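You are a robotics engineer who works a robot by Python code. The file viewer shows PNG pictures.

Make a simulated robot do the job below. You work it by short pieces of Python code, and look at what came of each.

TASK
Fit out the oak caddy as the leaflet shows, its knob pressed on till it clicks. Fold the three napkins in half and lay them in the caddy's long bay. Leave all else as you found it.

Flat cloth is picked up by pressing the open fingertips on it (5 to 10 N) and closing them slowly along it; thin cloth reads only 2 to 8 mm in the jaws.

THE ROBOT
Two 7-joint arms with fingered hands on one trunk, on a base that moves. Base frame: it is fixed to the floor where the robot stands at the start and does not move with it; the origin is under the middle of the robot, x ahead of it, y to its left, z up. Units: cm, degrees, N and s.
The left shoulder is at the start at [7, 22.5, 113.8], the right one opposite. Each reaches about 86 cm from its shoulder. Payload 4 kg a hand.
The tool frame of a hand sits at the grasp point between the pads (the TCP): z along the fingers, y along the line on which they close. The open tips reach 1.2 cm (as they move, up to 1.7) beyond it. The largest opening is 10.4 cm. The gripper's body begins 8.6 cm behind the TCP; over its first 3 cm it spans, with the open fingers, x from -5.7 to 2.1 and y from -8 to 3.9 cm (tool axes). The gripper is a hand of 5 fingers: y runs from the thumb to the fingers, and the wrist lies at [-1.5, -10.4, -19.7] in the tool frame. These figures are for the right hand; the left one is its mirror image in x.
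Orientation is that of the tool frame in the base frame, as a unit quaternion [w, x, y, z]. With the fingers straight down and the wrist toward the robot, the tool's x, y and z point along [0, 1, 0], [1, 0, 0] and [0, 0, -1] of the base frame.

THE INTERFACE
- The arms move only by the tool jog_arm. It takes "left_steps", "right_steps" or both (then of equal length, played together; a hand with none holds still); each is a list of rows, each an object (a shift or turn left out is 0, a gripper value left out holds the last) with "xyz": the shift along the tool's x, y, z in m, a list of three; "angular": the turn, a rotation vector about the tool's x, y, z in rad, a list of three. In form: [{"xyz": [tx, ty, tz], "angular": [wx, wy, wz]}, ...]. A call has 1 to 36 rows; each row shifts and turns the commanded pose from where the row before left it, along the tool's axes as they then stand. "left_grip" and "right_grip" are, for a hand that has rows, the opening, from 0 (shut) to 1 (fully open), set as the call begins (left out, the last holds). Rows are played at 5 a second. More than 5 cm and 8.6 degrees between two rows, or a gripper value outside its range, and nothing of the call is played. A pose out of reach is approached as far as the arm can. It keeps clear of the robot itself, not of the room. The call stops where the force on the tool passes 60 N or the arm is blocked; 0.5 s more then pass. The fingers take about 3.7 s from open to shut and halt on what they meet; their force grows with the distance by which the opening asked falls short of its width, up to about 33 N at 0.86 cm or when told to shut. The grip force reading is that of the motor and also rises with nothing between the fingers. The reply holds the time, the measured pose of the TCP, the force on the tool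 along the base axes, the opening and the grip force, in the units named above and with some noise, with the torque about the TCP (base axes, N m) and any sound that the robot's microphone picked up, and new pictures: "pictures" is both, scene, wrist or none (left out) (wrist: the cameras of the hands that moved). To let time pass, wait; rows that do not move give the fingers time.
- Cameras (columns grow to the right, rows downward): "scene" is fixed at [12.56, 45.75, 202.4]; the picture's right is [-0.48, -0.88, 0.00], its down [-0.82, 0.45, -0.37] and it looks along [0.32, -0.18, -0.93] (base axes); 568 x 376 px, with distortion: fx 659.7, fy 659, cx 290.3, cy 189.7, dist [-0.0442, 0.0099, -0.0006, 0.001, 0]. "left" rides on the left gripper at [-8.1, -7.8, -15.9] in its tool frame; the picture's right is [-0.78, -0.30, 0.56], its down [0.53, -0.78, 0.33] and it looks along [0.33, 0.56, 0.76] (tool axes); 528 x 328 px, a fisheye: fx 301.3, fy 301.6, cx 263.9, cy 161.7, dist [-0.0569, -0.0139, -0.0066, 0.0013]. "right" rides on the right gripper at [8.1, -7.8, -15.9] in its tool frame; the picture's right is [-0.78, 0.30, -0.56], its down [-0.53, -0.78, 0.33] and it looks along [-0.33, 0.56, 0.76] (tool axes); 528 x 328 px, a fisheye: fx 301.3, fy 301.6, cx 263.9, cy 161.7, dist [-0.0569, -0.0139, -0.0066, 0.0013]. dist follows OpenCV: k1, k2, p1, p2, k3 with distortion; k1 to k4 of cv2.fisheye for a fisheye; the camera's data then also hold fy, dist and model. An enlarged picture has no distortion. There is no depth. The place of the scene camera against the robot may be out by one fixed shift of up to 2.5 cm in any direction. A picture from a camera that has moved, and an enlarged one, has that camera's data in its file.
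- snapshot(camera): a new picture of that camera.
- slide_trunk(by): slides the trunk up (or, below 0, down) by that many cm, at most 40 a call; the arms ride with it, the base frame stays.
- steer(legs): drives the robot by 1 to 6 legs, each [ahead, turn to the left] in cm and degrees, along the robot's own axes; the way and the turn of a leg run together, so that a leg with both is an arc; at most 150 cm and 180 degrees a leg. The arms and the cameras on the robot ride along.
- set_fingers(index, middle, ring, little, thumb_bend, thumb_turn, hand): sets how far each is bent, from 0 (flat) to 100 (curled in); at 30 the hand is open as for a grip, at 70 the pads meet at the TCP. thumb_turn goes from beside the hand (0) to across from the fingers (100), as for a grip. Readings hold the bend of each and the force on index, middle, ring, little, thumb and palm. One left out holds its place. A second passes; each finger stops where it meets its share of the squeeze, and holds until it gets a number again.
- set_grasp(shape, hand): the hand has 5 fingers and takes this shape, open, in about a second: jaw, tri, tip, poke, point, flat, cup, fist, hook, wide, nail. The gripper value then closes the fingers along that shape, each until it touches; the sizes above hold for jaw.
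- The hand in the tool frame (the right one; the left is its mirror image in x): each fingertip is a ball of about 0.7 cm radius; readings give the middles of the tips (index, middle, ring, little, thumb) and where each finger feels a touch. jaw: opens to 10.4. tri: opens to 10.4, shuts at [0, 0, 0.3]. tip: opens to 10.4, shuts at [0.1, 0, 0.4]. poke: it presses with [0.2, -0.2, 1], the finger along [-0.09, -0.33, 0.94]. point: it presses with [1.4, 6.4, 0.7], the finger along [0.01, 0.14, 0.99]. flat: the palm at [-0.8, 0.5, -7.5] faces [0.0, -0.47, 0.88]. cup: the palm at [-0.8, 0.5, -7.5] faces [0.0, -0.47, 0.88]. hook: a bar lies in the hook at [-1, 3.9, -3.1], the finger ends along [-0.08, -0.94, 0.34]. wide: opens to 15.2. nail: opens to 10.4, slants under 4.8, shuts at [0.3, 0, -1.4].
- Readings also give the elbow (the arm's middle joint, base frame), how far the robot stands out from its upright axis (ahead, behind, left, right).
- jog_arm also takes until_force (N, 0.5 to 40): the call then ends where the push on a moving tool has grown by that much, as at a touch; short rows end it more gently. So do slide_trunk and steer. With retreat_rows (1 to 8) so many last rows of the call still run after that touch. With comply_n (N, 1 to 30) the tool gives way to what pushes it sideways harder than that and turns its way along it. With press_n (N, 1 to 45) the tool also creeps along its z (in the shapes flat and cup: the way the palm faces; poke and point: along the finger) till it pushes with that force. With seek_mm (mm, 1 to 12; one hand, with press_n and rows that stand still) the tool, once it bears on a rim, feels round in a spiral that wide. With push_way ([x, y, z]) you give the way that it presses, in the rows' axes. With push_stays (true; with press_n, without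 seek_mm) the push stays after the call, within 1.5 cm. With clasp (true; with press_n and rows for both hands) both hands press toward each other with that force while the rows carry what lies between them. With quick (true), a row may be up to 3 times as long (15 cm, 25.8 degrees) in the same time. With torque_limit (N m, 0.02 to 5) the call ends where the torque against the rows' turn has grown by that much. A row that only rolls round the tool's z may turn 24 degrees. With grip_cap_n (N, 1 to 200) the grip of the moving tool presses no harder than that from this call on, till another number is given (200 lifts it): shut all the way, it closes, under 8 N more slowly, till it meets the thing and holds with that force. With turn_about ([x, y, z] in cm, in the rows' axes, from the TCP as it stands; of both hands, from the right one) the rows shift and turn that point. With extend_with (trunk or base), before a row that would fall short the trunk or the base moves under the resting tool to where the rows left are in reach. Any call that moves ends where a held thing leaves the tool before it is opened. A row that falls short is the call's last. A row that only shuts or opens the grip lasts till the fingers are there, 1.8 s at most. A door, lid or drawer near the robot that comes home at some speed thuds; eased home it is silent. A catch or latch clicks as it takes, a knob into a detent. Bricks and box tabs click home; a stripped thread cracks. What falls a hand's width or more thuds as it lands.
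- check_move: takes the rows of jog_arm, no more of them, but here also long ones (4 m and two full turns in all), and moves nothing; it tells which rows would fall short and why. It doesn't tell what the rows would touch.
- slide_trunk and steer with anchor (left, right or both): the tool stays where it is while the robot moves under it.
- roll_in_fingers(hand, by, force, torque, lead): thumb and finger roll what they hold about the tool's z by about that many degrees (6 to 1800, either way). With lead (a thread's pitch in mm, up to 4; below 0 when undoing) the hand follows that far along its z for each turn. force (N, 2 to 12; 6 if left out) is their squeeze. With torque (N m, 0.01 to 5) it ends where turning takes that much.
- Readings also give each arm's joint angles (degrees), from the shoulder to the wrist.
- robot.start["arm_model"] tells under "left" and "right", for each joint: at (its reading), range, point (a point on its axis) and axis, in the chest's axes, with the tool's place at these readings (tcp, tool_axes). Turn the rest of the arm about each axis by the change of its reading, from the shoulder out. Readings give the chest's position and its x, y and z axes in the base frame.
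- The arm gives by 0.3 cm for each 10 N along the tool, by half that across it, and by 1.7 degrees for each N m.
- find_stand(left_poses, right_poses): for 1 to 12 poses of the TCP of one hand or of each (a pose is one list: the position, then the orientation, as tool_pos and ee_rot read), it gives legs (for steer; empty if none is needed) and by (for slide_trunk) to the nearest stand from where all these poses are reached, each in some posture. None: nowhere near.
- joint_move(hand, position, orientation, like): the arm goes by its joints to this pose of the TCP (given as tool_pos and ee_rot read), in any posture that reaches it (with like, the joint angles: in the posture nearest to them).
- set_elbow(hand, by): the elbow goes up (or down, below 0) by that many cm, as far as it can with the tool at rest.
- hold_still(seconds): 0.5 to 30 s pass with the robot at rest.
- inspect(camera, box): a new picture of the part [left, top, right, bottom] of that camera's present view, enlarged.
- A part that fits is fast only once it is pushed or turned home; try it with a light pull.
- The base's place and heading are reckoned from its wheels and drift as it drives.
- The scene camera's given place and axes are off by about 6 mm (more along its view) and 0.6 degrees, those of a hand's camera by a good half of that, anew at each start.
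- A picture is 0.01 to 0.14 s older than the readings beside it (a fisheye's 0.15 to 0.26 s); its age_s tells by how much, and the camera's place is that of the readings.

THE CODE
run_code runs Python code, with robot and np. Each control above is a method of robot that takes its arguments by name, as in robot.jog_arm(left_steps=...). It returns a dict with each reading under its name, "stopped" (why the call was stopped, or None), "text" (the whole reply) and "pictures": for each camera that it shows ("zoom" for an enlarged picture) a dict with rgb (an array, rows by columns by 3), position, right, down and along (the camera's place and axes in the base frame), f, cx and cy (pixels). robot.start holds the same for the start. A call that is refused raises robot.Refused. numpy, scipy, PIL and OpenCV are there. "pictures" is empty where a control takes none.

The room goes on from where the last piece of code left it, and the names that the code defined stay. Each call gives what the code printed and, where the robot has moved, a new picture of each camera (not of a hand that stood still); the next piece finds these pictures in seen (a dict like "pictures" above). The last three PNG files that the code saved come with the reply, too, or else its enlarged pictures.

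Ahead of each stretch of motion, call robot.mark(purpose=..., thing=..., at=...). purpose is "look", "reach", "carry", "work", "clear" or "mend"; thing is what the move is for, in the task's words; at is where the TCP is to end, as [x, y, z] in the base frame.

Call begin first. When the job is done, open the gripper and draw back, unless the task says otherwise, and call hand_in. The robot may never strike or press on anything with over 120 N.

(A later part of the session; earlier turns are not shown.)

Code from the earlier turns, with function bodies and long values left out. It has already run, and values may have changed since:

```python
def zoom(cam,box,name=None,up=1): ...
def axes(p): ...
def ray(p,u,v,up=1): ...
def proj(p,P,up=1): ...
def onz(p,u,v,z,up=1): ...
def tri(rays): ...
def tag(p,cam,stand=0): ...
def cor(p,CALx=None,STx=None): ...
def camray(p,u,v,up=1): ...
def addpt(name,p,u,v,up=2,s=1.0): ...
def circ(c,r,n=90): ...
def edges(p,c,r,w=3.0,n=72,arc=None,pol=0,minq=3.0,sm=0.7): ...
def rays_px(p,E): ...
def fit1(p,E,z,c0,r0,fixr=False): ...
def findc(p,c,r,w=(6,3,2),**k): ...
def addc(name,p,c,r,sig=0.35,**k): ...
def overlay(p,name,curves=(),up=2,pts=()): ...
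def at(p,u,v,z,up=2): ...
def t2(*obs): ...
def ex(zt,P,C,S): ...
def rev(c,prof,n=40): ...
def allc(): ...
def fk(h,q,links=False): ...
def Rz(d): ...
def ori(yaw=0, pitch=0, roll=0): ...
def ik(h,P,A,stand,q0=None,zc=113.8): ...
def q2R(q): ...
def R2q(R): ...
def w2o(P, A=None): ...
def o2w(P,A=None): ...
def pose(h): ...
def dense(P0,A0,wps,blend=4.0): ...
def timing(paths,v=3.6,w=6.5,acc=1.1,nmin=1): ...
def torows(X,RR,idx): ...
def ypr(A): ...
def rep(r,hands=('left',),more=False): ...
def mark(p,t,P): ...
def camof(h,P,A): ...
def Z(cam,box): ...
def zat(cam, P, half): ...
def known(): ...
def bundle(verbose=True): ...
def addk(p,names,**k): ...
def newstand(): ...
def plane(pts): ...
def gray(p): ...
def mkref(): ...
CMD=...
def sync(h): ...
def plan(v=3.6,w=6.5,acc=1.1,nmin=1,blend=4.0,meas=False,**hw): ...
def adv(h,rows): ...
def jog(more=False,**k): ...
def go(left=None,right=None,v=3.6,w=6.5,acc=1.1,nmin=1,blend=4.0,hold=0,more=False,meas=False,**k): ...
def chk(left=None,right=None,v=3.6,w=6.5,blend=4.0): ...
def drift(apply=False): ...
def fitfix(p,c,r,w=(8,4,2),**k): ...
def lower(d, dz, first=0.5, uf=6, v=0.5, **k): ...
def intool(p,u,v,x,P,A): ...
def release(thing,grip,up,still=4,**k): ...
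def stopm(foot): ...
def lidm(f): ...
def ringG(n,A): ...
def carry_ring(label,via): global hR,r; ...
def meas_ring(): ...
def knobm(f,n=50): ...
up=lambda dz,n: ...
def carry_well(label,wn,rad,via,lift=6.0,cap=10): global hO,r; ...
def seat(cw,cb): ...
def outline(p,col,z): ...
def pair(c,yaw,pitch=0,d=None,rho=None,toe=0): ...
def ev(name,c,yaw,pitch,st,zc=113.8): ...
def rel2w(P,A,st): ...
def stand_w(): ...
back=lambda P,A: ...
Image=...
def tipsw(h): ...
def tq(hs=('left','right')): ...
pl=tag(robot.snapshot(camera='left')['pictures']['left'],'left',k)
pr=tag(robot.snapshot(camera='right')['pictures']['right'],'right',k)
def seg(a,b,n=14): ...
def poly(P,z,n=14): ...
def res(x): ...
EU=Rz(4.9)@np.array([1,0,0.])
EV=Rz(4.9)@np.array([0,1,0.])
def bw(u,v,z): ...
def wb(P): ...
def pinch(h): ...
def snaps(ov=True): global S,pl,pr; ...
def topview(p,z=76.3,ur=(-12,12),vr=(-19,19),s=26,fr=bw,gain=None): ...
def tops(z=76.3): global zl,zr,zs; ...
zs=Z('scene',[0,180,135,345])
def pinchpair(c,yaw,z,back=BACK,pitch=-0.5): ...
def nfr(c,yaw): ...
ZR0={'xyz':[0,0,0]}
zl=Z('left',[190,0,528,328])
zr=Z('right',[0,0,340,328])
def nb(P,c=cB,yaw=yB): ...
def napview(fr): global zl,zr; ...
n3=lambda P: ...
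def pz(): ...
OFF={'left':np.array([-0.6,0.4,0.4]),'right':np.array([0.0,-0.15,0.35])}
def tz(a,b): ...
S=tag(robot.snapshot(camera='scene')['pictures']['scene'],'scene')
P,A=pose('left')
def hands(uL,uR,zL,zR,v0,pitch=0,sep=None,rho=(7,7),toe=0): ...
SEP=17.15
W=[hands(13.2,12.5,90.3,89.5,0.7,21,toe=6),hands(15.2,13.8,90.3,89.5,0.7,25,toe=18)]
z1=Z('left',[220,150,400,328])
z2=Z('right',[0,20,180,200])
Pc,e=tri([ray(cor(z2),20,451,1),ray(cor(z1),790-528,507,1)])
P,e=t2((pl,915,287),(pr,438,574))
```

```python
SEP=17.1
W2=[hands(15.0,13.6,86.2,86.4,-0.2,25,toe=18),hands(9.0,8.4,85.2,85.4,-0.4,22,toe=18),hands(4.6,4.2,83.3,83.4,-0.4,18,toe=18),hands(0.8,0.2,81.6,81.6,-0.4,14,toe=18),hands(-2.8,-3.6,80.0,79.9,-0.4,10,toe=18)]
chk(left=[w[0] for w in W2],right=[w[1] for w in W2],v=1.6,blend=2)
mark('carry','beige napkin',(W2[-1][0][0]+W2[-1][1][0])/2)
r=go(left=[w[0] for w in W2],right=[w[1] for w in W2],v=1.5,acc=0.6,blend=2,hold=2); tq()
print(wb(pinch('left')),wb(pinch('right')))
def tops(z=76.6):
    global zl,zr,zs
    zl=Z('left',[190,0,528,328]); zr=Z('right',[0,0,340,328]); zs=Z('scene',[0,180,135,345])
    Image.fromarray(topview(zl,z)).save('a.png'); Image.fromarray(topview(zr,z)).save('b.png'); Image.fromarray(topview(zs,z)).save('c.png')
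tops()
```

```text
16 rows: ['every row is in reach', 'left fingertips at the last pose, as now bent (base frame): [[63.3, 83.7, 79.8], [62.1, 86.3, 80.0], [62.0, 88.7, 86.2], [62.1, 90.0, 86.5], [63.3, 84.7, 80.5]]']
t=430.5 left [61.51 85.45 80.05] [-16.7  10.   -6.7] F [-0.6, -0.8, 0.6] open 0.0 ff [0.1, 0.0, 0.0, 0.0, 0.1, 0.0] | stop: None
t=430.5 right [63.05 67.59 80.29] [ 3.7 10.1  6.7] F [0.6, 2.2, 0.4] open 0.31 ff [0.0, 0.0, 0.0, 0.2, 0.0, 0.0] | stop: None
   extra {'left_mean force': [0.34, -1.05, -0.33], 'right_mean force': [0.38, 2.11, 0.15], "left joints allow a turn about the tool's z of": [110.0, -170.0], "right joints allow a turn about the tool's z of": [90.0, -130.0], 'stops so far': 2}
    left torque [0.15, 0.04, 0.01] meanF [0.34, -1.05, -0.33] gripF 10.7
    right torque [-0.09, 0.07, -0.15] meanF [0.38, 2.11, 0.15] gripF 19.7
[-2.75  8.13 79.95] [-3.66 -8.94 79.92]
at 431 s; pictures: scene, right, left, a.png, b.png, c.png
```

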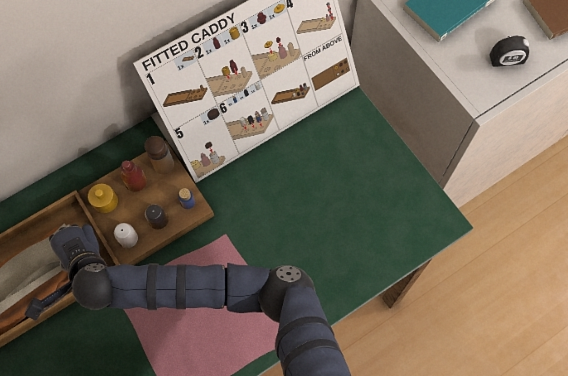

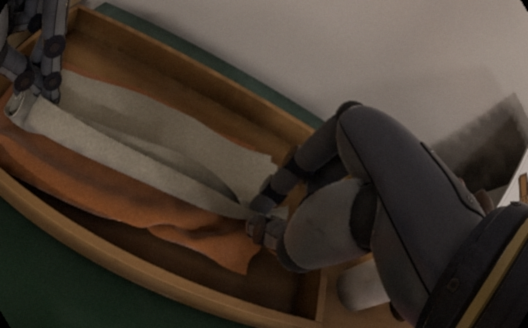

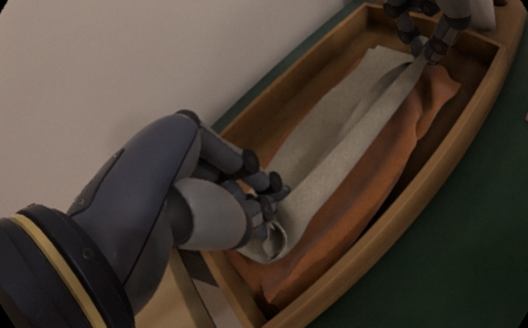

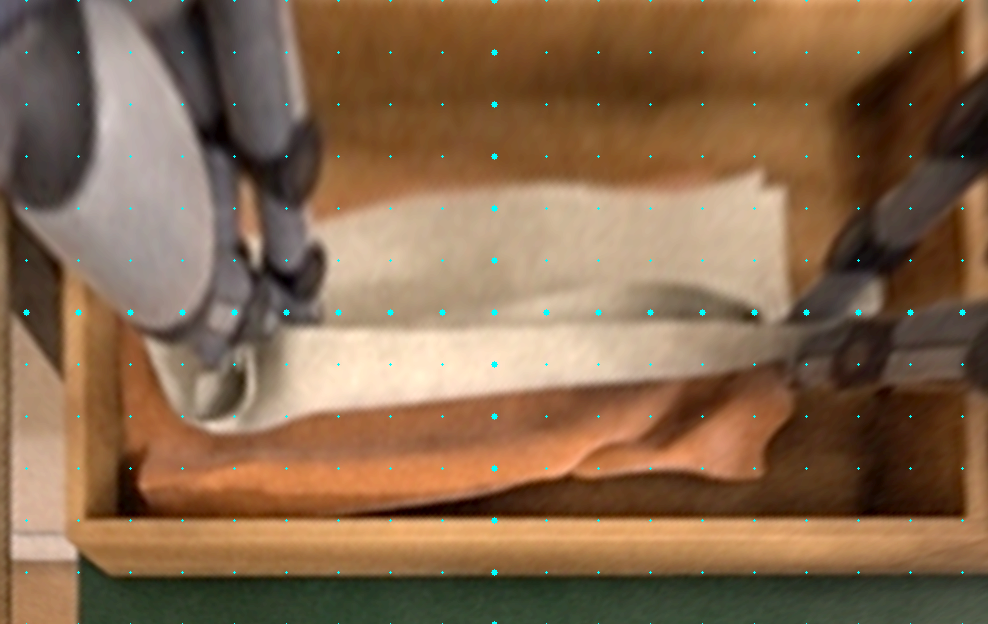

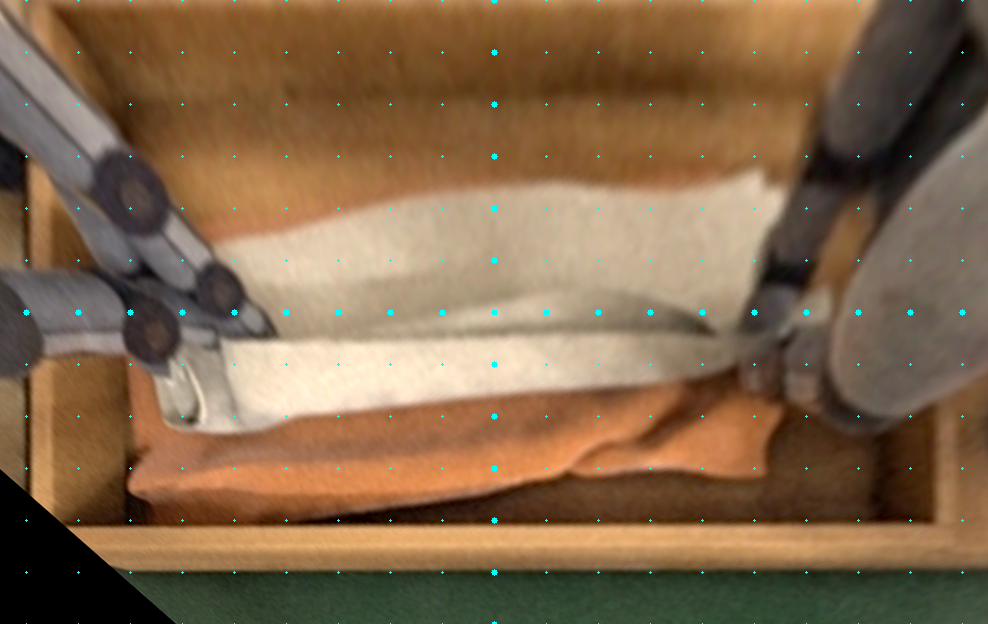

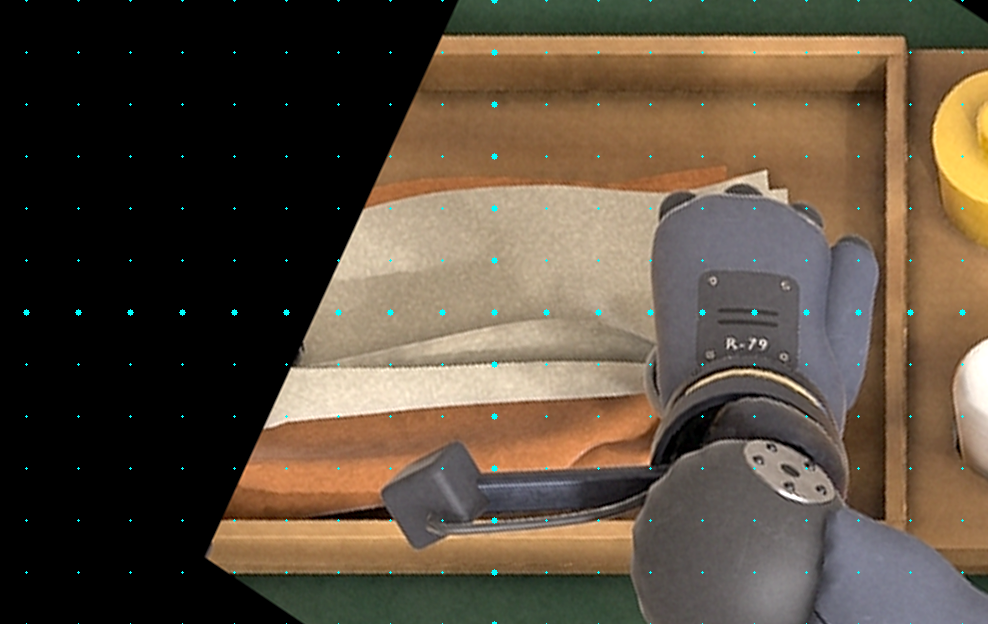

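```python
W3=[hands(-6.0,-5.8,79.9,79.5,-0.2,6,toe=14)]
r=go(left=[w[0] for w in W3],right=[w[1] for w in W3],v=0.9,acc=0.4)
print(wb(pinch('left')),wb(pinch('right')))
(PL,AL),(PR,AR)=W3[0]
mark('clear','beige napkin',(PL+PR)/2+[0,0,3])
r=go(left=[(PL+[0,0,0.25],AL)],right=[(PR+[0,0,0.35],AR)],v=0.1,acc=0.1,nmin=7,hold=1,left_grip=0.33,right_grip=0.33,more=True); tq()
z1=Z('left',[200,0,528,328]); z2=Z('right',[0,0,328,328])
Image.fromarray(np.hstack([np.clip(z['rgb']*1.5,0,255).astype(np.uint8) for z in (z2,z1)])).save('a.png')
```

```text
t=432.2 left [58.29 85.33 80.06] [-9.3  6.1 -7. ] F [1.7, -3.6, 0.7] open 0.0 ff [0.0, 0.0, 0.0, 0.0, 0.0, 0.0] | stop: None
t=432.2 right [60.9  67.61 79.92] [6.4 6.4 6.8] F [0.2, 1.5, -0.2] open 0.31 ff [0.1, 0.1, 0.1, 0.0, 0.0, 0.0] | stop: None
   extra {"left joints allow a turn about the tool's z of": [180.0, -150.0], "right joints allow a turn about the tool's z of": [100.0, -130.0], 'stops so far': 2}
[-5.88  8.4  79.89] [-5.83 -8.75 79.56]
t=434.9 left [58.16 85.34 80.36] [-9.3  5.9 -7. ] F [0.4, -0.5, 1.2] open 3.4 ff [0.0, 0.0, 0.0, 0.0, 0.0, 0.0] | stop: None
   tips [[-0.88, 2.43, 0.37], [0.93, 2.46, 0.38], [2.53, -0.67, -5.49], [3.56, -0.88, -6.13], [0.05, -2.87, 0.37]] bend [56.0, 56.0, 95.0, 97.0, 57.0, 100.0] q [47.8, 45.2, -59.1, 99.3, 40.7, -54.2, 42.0] elb [23.5, 110.4, 98.0] chest [0.07, 64.38, 113.7]
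t=434.9 right [60.91 67.61 80.26] [6.4 6.4 6.8] F [-0.1, 0.8, 0.0] open 3.6 ff [0.0, 0.0, 0.1, 0.1, 0.1, 0.0] | stop: None
   tips [[-0.07, 2.48, 0.36], [-0.87, -0.38, -4.72], [-2.56, -0.69, -5.47], [-3.65, -0.84, -6.24], [0.06, -2.49, 0.28]] bend [56.0, 93.0, 95.0, 96.0, 56.0, 100.0] q [52.9, 17.9, -65.9, 88.9, 19.8, -70.7, 64.0] elb [34.7, 35.31, 95.0] chest [0.07, 64.38, 113.7]
   extra {"left joints allow a turn about the tool's z of": [180.0, -150.0], "right joints allow a turn about the tool's z of": [100.0, -130.0], 'stops so far': 2}
    left torque [0.21, 0.26, -0.11] meanF None gripF 0.0
    right torque [-0.18, 0.07, -0.25] meanF None gripF 0.2
at 435 s; pictures: scene, right, left, a.png
```

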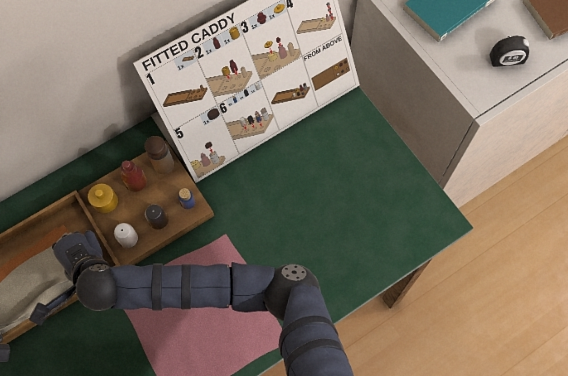

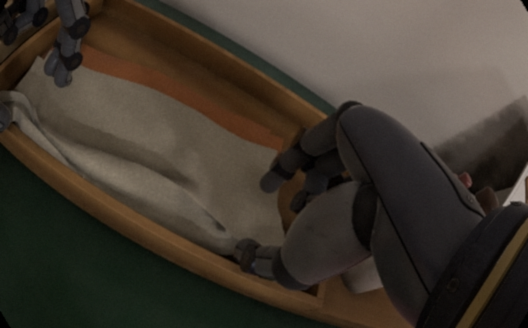

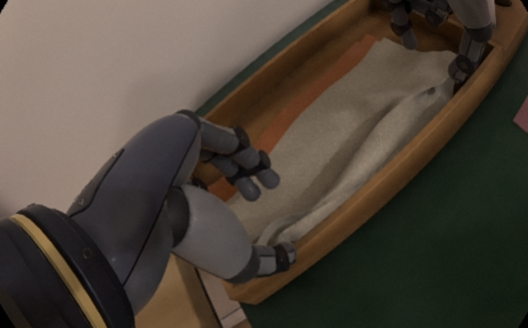

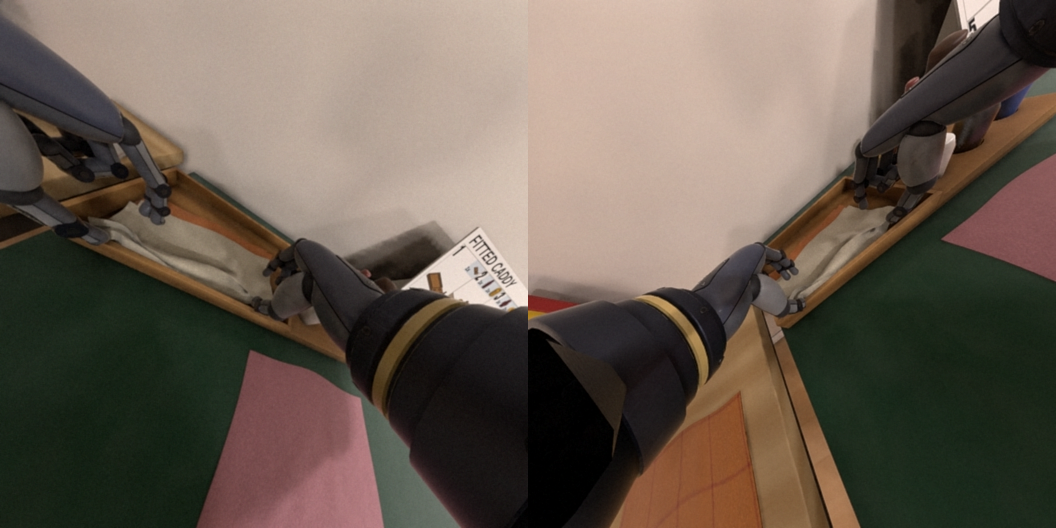

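```python
sync('left'); sync('right'); PL,AL0=pose('left'); PR,AR0=pose('right')
r=go(left=[(PL+[-0.3,0,2],AL0),(PL+[-1.5,0,6.5],ori(0,4,-7))],right=[(PR+[-0.3,0,2],AR0),(PR+[-2.5,-0.5,6.5],ori(5,4,7))],v=1.8,acc=0.6,blend=1.5,hold=2)
zl=Z('left',[200,20,500,320]); zr=Z('right',[20,20,320,320]); zs=Z('scene',[0,180,135,345])
Image.fromarray(topview(zl,77)).save('a.png'); Image.fromarray(topview(zr,77)).save('b.png'); Image.fromarray(topview(zs,77)).save('c.png')
```

```text
t=436.9 left [56.73 85.32 86.74] [-0.4  4.3 -6.8] F [0.9, -0.9, -0.2] open 3.5 ff [0.0, 0.0, 0.0, 0.0, 0.0, 0.0] | stop: None
t=436.9 right [58.46 67.09 86.73] [5.5 3.8 6.8] F [0.4, -0.3, 0.8] open 3.6 ff [0.0, 0.0, 0.0, 0.0, 0.0, 0.0] | stop: None
   extra {'left_mean force': [0.91, -0.97, -0.21], 'right_mean force': [0.2, 0.25, 0.53], "left joints allow a turn about the tool's z of": [200.0, -130.0], "right joints allow a turn about the tool's z of": [140.0, -150.0], 'stops so far': 2}
at 437 s; pictures: scene, right, left, a.png, b.png, c.png
```

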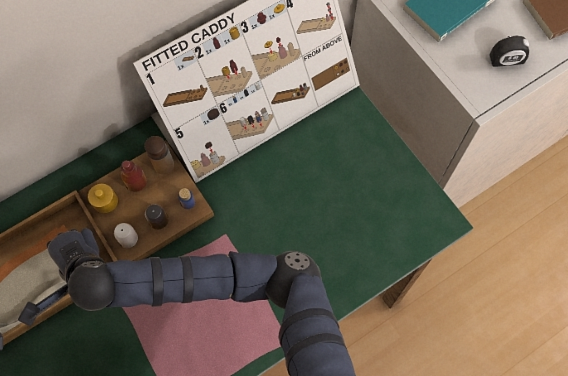

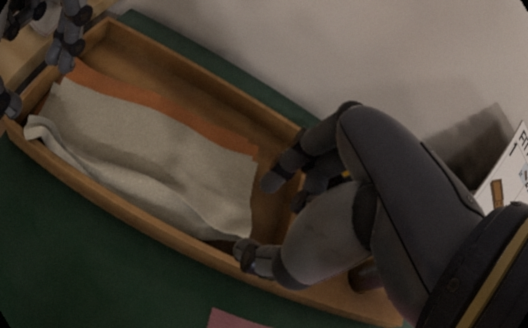

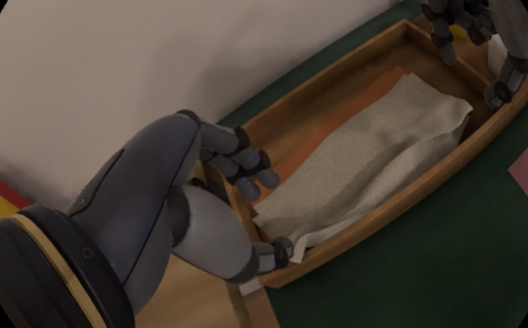

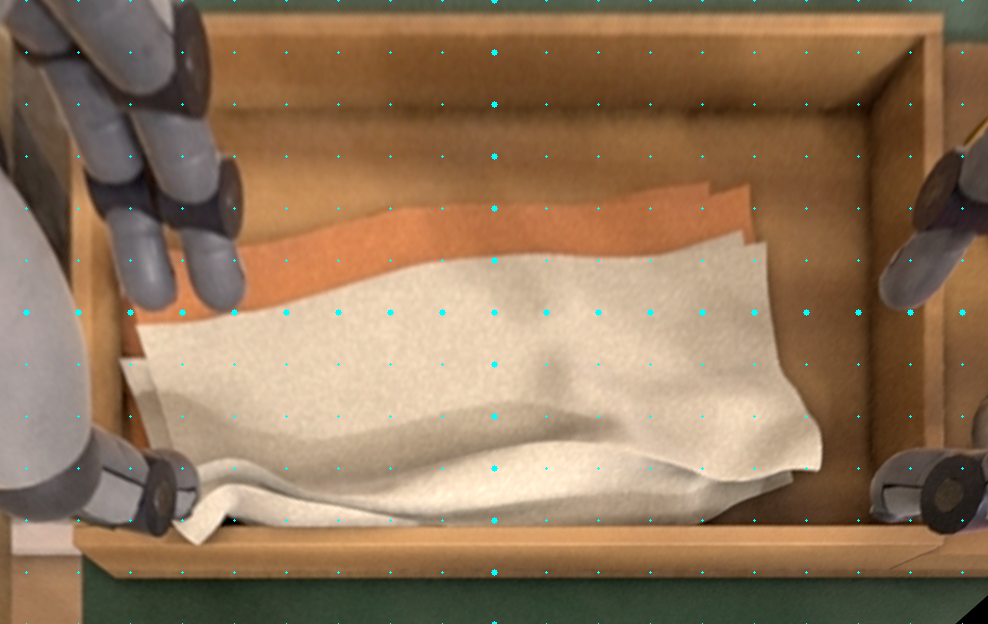

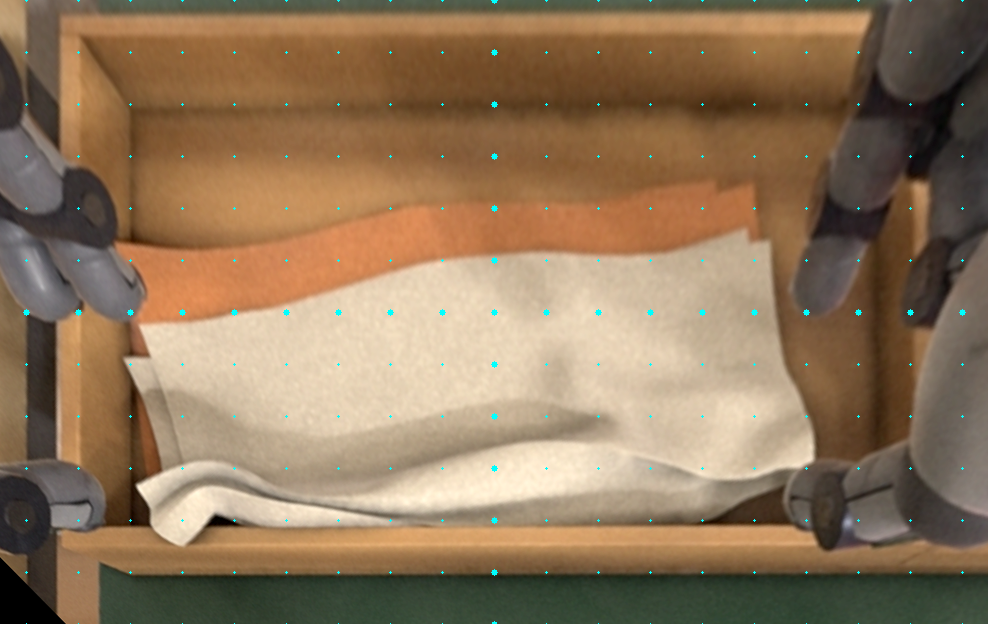

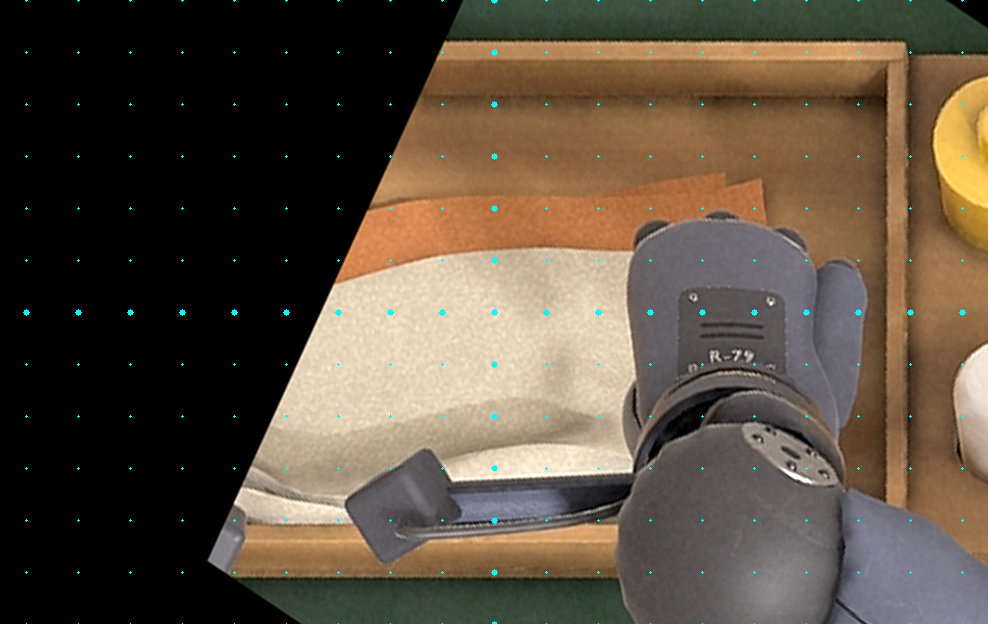

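```python
z1=zat('right',bw(-5,11,78),45); z2=zat('left',bw(-4,-9,77.5),50); z3=zat('left',bw(-5,7,78),60); z4=zat('right',bw(-5,-6,77.5),60)
b=lambda z: np.clip(z['rgb']*1.45,0,255).astype(np.uint8)
Image.fromarray(np.hstack([b(z1),b(z3)])).save('a.png'); Image.fromarray(np.hstack([b(z4),b(z2)])).save('b.png')
```

```text
at 437 s; pictures: a.png, b.png
```

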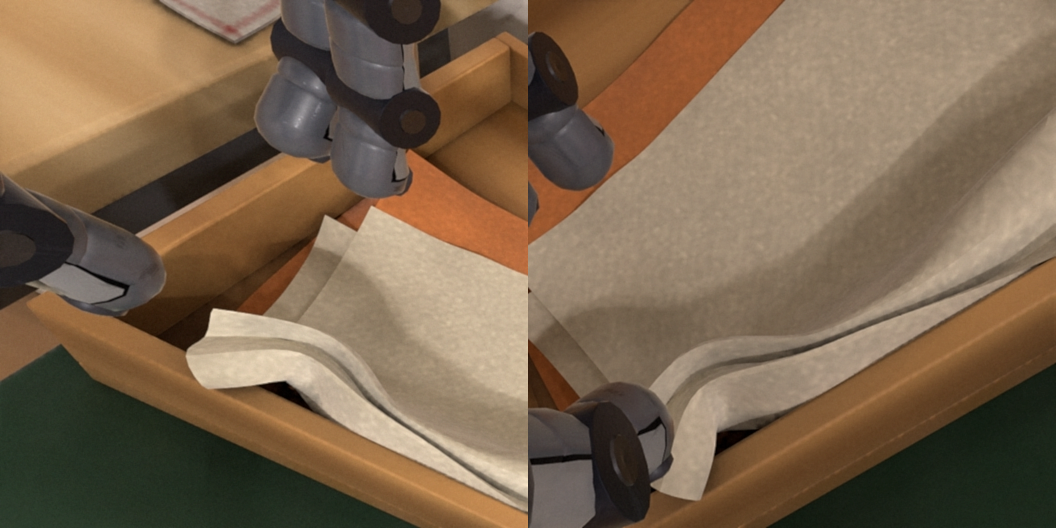

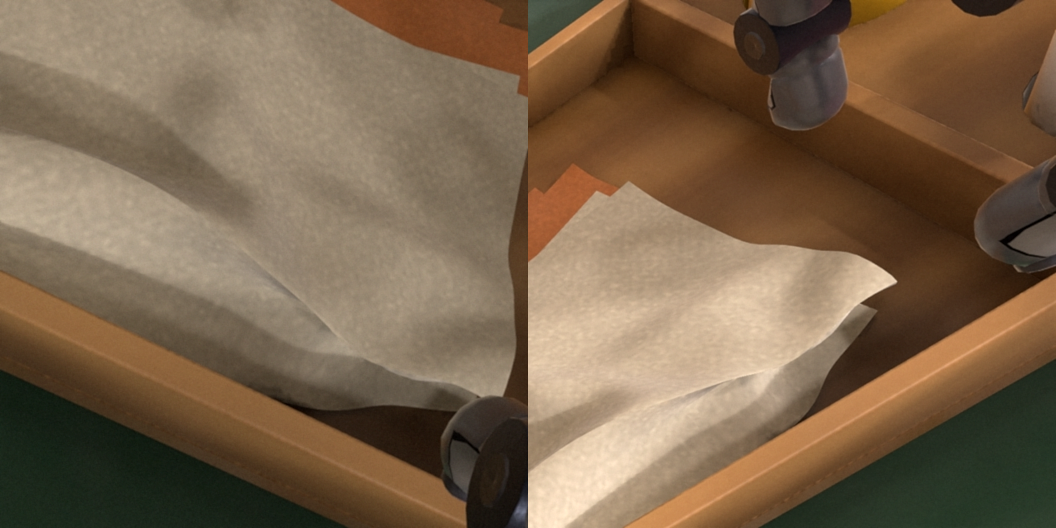

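```python
sync('left'); PL,AL0=pose('left')
A1=ori(4.9,-20,-10); mid=np.array([0.93,1.6,0.4])
EL=bw(-2.35,13.15,78.0)-A1@mid
wp=[(EL+[-0.3,-0.2,3.0],A1),(EL,A1)]
chk(left=wp,v=1.5,w=5)
mark('mend','beige napkin',EL)
r=go(left=wp,v=1.3,w=4.5,acc=0.5,blend=2,hold=2,left_grip=0.17,more=True); tq(('left',))
print([wb(t) for t in tipsw('left')[[0,1,4]]])
z1=zat('right',bw(-2,12,77.5),40); z3=zat('left',bw(-2,12,77.5),70)
Image.fromarray(np.hstack([b(z1),b(z3)])).save('a.png')
```

```text
9 rows: ['every row is in reach']
t=439.6 left [61.09 88.74 79.09] [  8.7 -20.7  -8.9] F [0.4, 0.5, 0.3] open 1.73 ff [0.0, 0.0, 0.0, 0.0, 0.0, 0.0] | stop: None
   tips [[-0.86, 1.57, 0.36], [0.92, 1.62, 0.45], [2.53, -0.67, -5.49], [3.7, -0.88, -6.09], [-0.01, -1.58, 0.32]] bend [64.0, 63.0, 95.0, 96.0, 64.0, 100.0] q [58.5, 33.1, -57.4, 70.7, 59.1, -74.7, 36.1] elb [29.9, 105.1, 99.7] chest [0.11, 64.39, 113.71]
   extra {'left_mean force': [0.1, 0.53, 0.31], 'right_mean force': [0.4, -0.29, 0.83], "left joints allow a turn about the tool's z of": [70.0, -80.0], 'stops so far': 2}
    left torque [0.01, 0.31, 0.09] meanF [0.1, 0.53, 0.31] gripF 0.0
[array([-2.32, 11.35, 78.36]), array([-2.42, 13.08, 77.96]), array([-5.32, 12.18, 79.34])]
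at 440 s; pictures: scene, left, a.png
```

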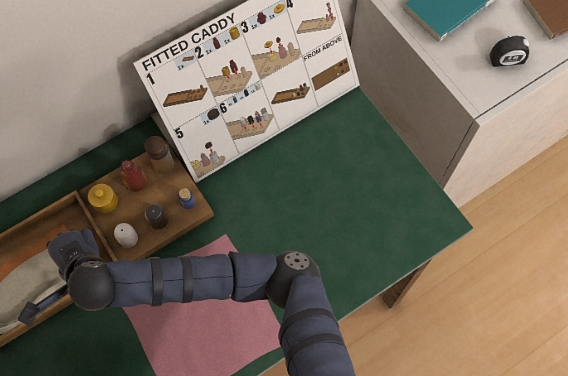

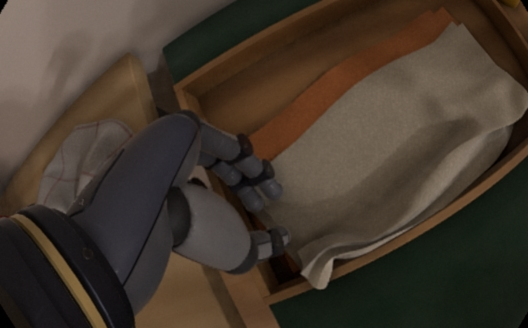

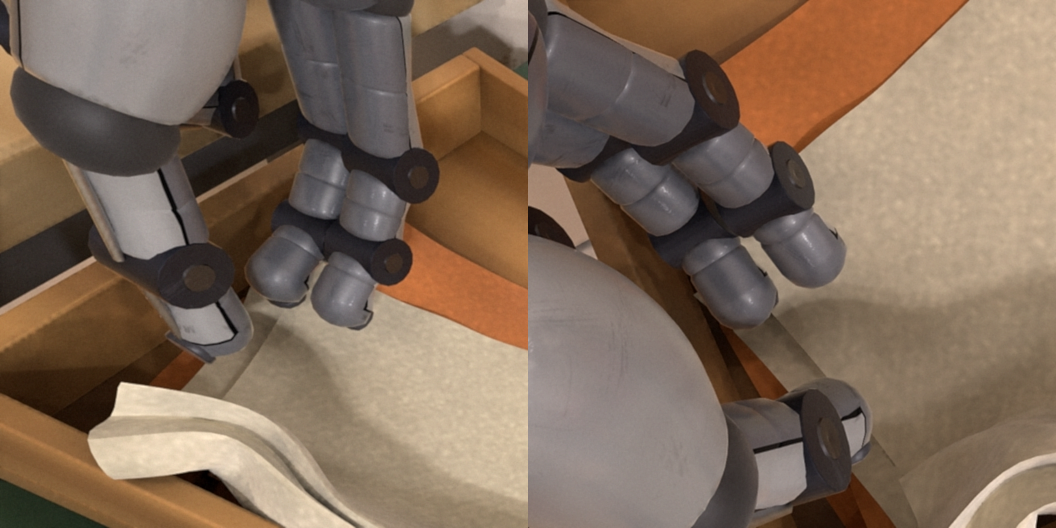

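```python
A1=ori(4.9,-12,-10); mid=np.array([0.92,1.62,0.45]); pwL=(A1.T@np.array([0,0,-1.])).tolist()
E1=bw(-2.3,13.1,77.35)-A1@mid
r=go(left=[(E1,A1)],v=0.3,w=3,nmin=3,hold=3,press_n=3.5,push_way=pwL); tq(('left',)); print([wb(t) for t in tipsw('left')[[0,1,4]]])
P0,A0=o2w(*CMD['left'])
r=go(left=[(P0+1.6*EU-0.15*EV,A0)],v=0.4,acc=0.2,hold=2,press_n=3.5,push_way=pwL); tq(('left',)); print([wb(t) for t in tipsw('left')[[0,1,4]]])
z1=zat('right',bw(-1,12,77.5),42); z3=zat('left',bw(-2,12,77.5),70)
Image.fromarray(np.hstack([b(z1),b(z3)])).save('a.png')
zr=Z('right',[20,20,320,320]); Image.fromarray(topview(zr,77)).save('b.png')
```

```text
t=441.1 left [60.98 88.71 78.01] [  7.2 -12.5  -9.9] F [-2.5, -0.6, 2.7] open 1.73 ff [0.0, 0.1, 0.1, 0.0, 0.0, 0.0] | stop: None
   extra {'left_mean force': [-1.26, -1.89, 1.41], 'right_mean force': [0.09, -0.65, 0.86], "left joints allow a turn about the tool's z of": [80.0, -100.0], 'stops so far': 2}
    left torque [0.31, 0.02, 0.17] meanF [-1.26, -1.89, 1.41] gripF 0.0
[array([-2.35, 11.32, 77.49]), array([-2.38, 13.06, 77.08]), array([-5.45, 12.16, 78.03])]
t=443.4 left [62.6  88.71 77.68] [  7.2 -12.3  -9.8] F [0.5, 0.0, 3.7] open 1.63 ff [0.1, 0.0, 0.0, 0.0, 0.1, 0.0] | stop: None
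   extra {'left_mean force': [0.65, -0.77, 2.06], 'right_mean force': [0.07, -0.69, 0.82], "left joints allow a turn about the tool's z of": [70.0, -90.0], 'stops so far': 2}
    left torque [0.24, 0.17, 0.0] meanF [0.65, -0.77, 2.06] gripF 0.0
[array([-0.73, 11.18, 77.16]), array([-1.  , 12.81, 76.84]), array([-3.84, 12.02, 77.7 ])]
at 444 s; pictures: scene, left, a.png, b.png
```

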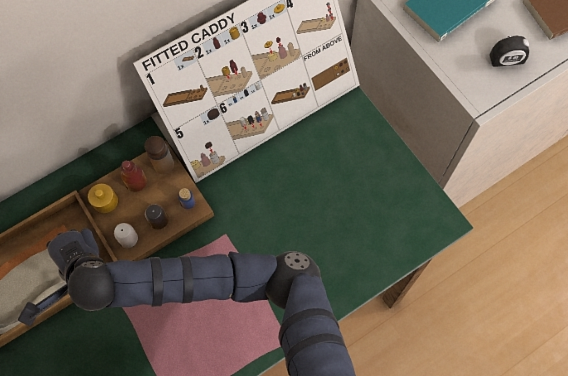

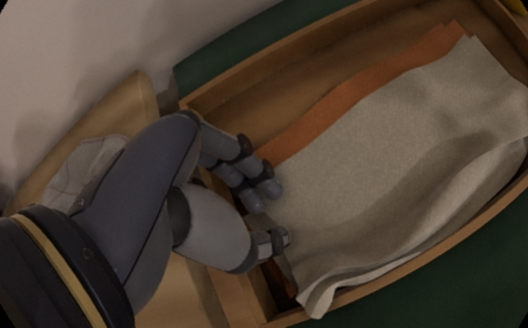

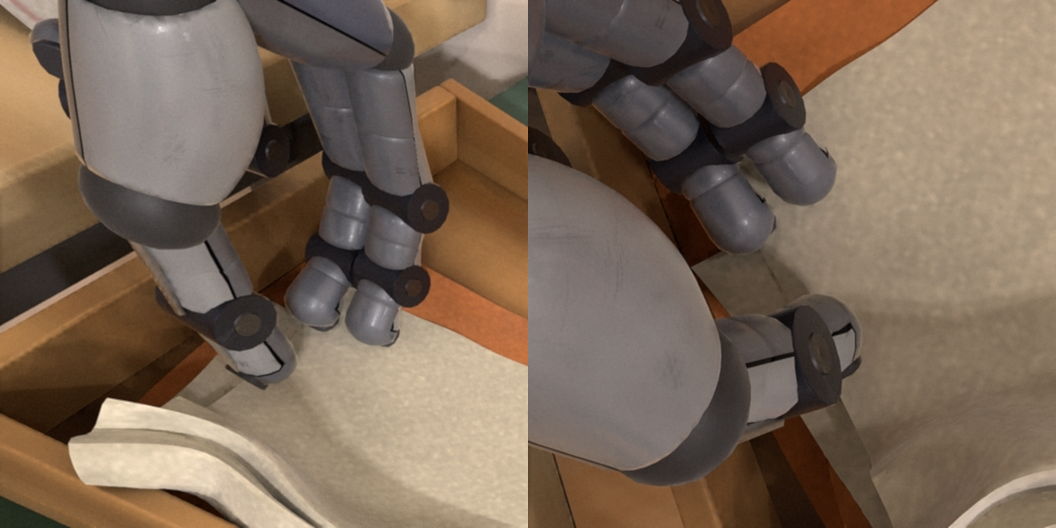

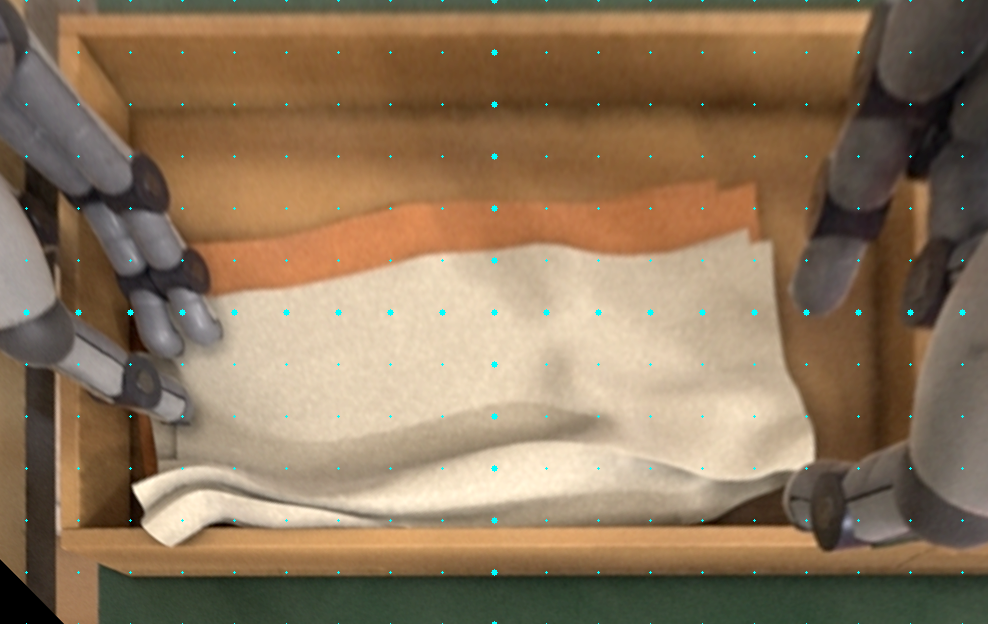

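```python
P0,A0=o2w(*CMD['left'])
r=go(left=[(P0+0.9*EU-1.0*EV,A0)],v=0.4,acc=0.2,press_n=3.5,push_way=pwL)
sync('left'); P0,A0=pose('left')
A2=ori(4.9,-15,-6)
E2=bw(-2.5,13.35,78.6)-A2@mid
r=go(left=[(P0+[0,0,1.6],A0),(E2,A2)],v=0.9,acc=0.5,blend=1)
r=rep(robot.set_fingers(index=88,hand='left'),('left',),True)
print([wb(t) for t in tipsw('left')[[0,1,4]]])
z1=zat('right',bw(-1,12,77.5),42); z3=zat('left',bw(-2,12,77.5),70)
Image.fromarray(np.hstack([b(z1),b(z3)])).save('a.png')
zr=Z('right',[20,20,320,320]); Image.fromarray(topview(zr,76.8)).save('b.png')
```

```text
t=445.1 left [63.63 87.75 77.82] [  7.2 -12.3  -9.8] F [-2.2, 0.3, 3.5] open 1.77 ff [0.0, 0.0, 0.1, 0.0, 0.0, 0.0] | stop: None
   extra {"left joints allow a turn about the tool's z of": [70.0, -80.0], 'stops so far': 2}
t=446.8 left [60.87 88.97 79.31] [  6.6 -15.3  -5.6] F [0.1, 0.6, -1.4] open 1.7 ff [0.0, 0.1, 0.0, 0.1, 0.0, 0.1] | stop: None
   extra {"left joints allow a turn about the tool's z of": [80.0, -90.0], 'stops so far': 2}
t=448.1 left [60.89 88.96 79.32] [  6.6 -15.3  -5.6] F [0.1, 0.7, -1.3] open 0.17 ff [0.1, 0.0, 0.1, 0.1, 0.0, 0.0] | stop: None
   tips [[-0.53, -0.96, -1.01], [0.79, 1.52, 0.4], [2.53, -0.67, -5.49], [3.7, -0.88, -6.09], [0.02, -1.78, 0.43]] bend [78.0, 63.0, 95.0, 96.0, 63.0, 100.0] q [57.1, 34.9, -58.1, 77.3, 52.7, -73.7, 39.0] elb [29.0, 106.0, 99.4] chest [0.11, 64.39, 113.71]
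   extra {'left_mean force': [0.07, 0.66, -1.32], 'right_mean force': [0.25, -1.03, 0.96], 'stops so far': 2}
[array([-4.56, 12.06, 80.59]), array([-2.57, 13.24, 78.46]), array([-5.75, 12.46, 79.37])]
at 448 s; pictures: scene, left, a.png, b.png
```

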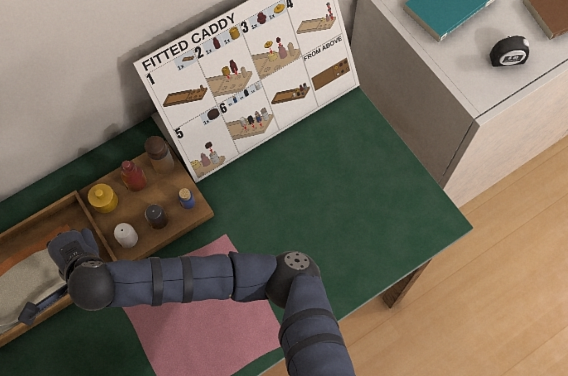

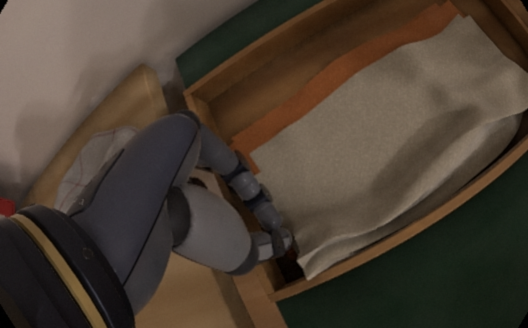

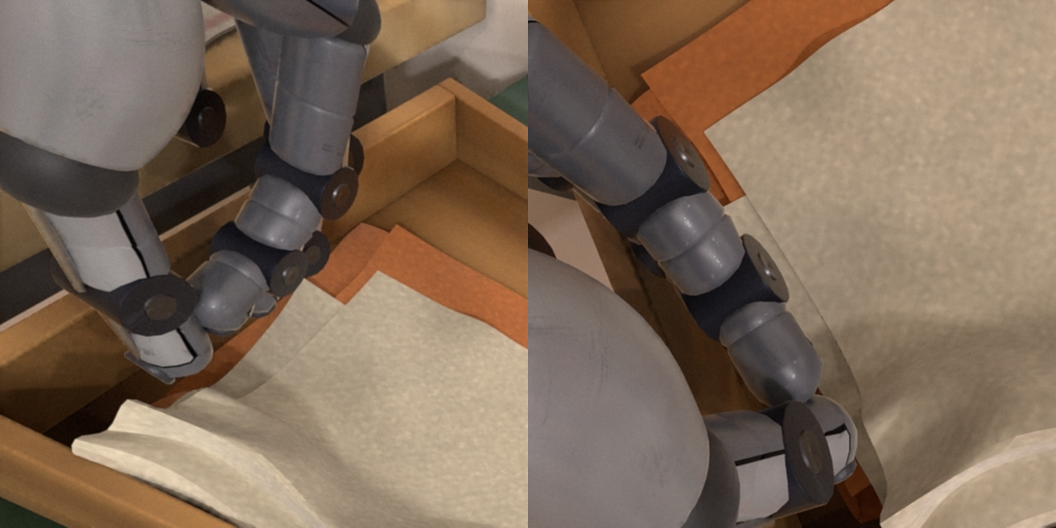

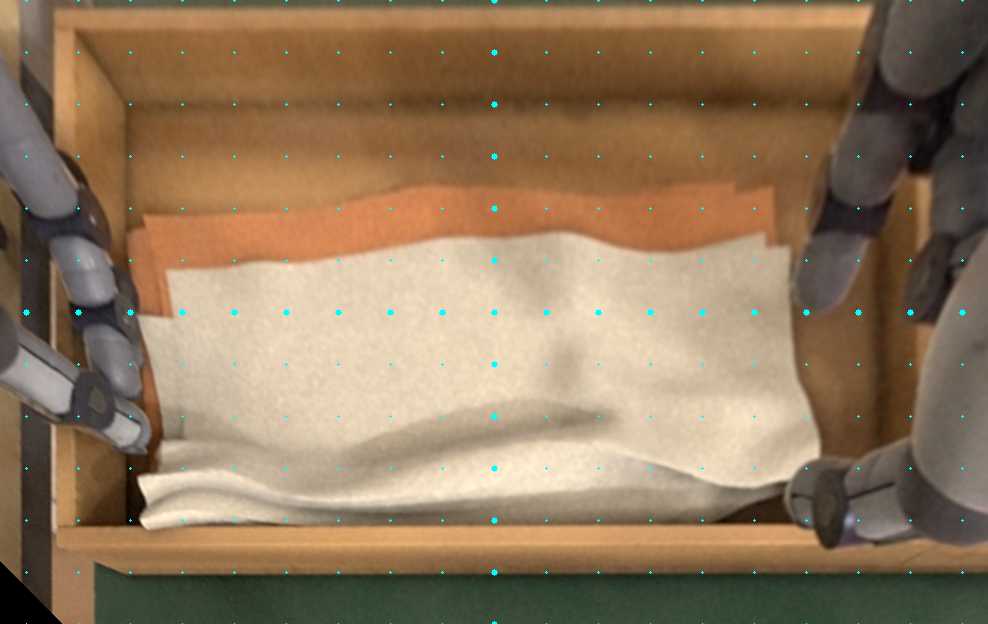

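```python
mid=np.array([0.79,1.52,0.4]); A2=ori(4.9,-13,-6); pwL=(A2.T@np.array([0,0,-1.])).tolist()
E3=bw(-0.95,13.1,77.15)-A2@mid
r=go(left=[(E3+[0,0,1.2],A2),(E3,A2)],v=0.8,acc=0.5,blend=0.8)
r=jog(False,left_steps=[ZR0]*3,press_n=3.5,push_way=pwL); print([wb(t) for t in tipsw('left')[[1,4]]])
P0,A0=o2w(*CMD['left'])
r=go(left=[(P0+3.0*EU-0.3*EV,A0)],v=0.45,acc=0.2,hold=2,press_n=3.5,push_way=pwL); tq(('left',)); print([wb(t) for t in tipsw('left')[[1,4]]])
z1=zat('right',bw(0,12,77.5),46); z3=zat('left',bw(0,11,77.5),80)
Image.fromarray(np.hstack([b(z1),b(z3)])).save('a.png')
zr=Z('right',[20,20,320,320]); Image.fromarray(topview(zr,76.8)).save('b.png')
```

```text
t=449.6 left [62.44 88.98 77.75] [  6.  -13.3  -5.6] F [0.3, 0.2, 0.2] open 1.19 ff [0.1, 0.1, 0.0, 0.1, 0.1, 0.1] | stop: None
   extra {"left joints allow a turn about the tool's z of": [70.0, -90.0], 'stops so far': 2}
t=450.4 left [62.53 88.98 77.59] [  6.2 -13.2  -5.5] F [-0.8, 1.4, 3.2] open 1.9 ff [0.0, 0.0, 0.0, 0.0, 0.0, 0.0] | stop: None
   extra {'left_mean force': [-0.12, 0.87, 2.14], 'right_mean force': [0.16, -0.94, 0.73], "left joints allow a turn about the tool's z of": [70.0, -90.0], 'stops so far': 2}
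[array([-0.89, 13.23, 76.85]), array([-4.2, 12.3, 77.6])]
t=452.8 left [65.42 88.91 77.46] [  6.  -13.3  -5.6] F [0.7, -1.7, 3.8] open 2.04 ff [0.0, 0.0, 0.0, 0.0, 0.0, 0.1] | stop: None
   extra {'left_mean force': [0.57, -1.66, 3.74], 'right_mean force': [0.17, -0.98, 0.67], "left joints allow a turn about the tool's z of": [60.0, -70.0], 'stops so far': 2}
    left torque [0.23, 0.3, -0.01] meanF [0.57, -1.66, 3.74] gripF 0.0
[array([ 1.73, 12.9 , 76.87]), array([-1.33, 12.  , 77.47])]
at 453 s; pictures: scene, left, a.png, b.png
```

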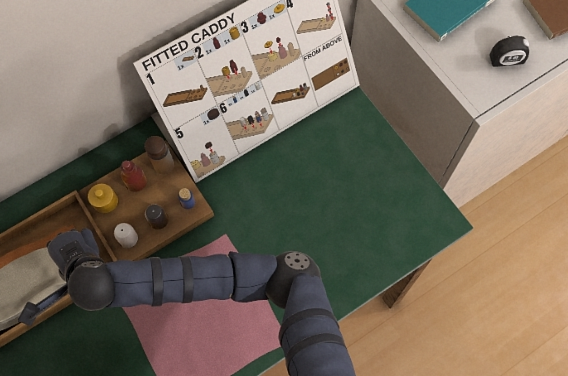

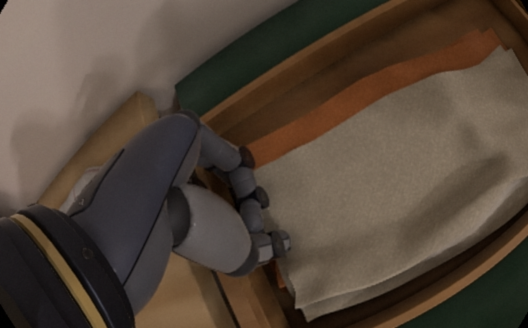

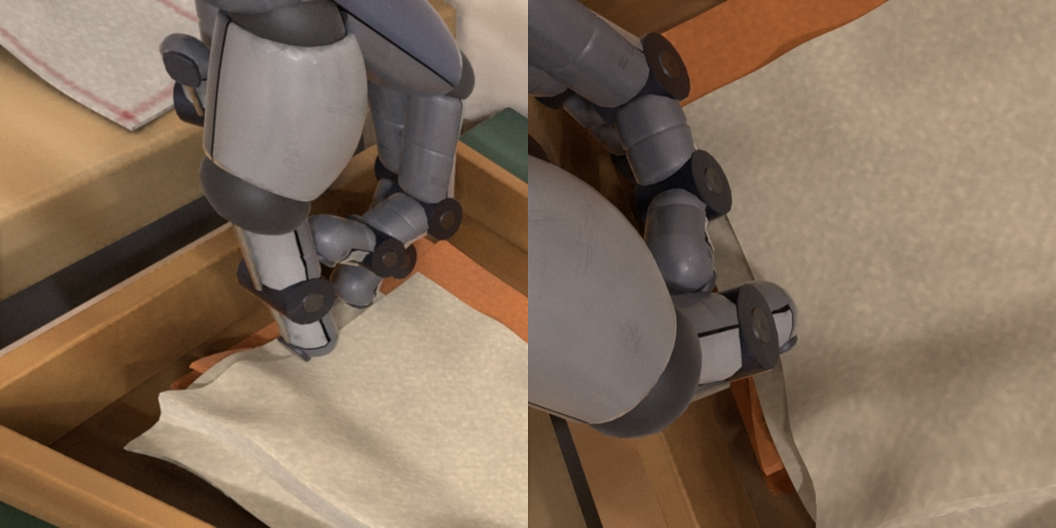

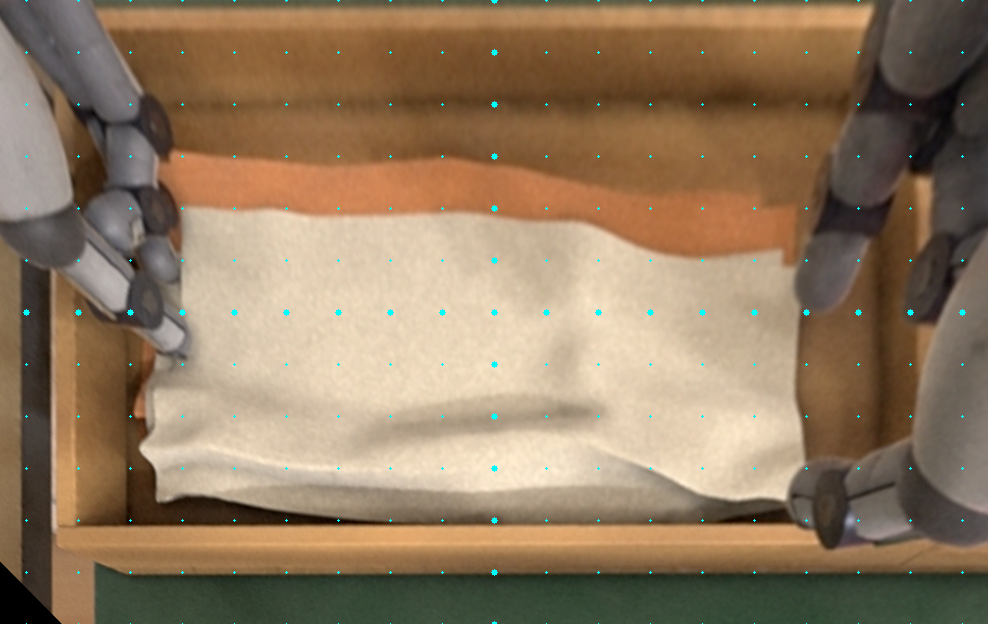

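```python
sync('left'); sync('right'); PL,AL0=pose('left'); PR,AR0=pose('right')
mark('clear','beige napkin',bw(-8,8,87))
r=go(left=[(PL+[0,-0.1,2.5],AL0),(bw(-8,8.3,87),ori(4,0,-7))],v=1.8,w=4.5,acc=0.6,blend=2,hold=2)
zl=Z('left',[200,20,500,320]); zr=Z('right',[20,20,320,320])
Image.fromarray(topview(zr,76.8)).save('b.png'); Image.fromarray(topview(zl,76.8)).save('c.png')
z1=zat('right',bw(0,12,77.5),46); z3=zat('left',bw(-1,-11,77),48)
Image.fromarray(np.hstack([b(z1),b(z3)])).save('a.png')
```

```text
t=455.5 left [57.27 84.46 86.91] [ 4.3  0.2 -6.9] F [1.6, 1.1, -1.8] open 2.04 ff [0.1, 0.0, 0.0, 0.0, 0.1, 0.1] | stop: None
   extra {'left_mean force': [1.34, 0.75, -1.78], 'right_mean force': [0.09, -1.14, 0.65], "left joints allow a turn about the tool's z of": [190.0, -140.0], 'stops so far': 2}
at 456 s; pictures: scene, left, b.png, c.png, a.png
```

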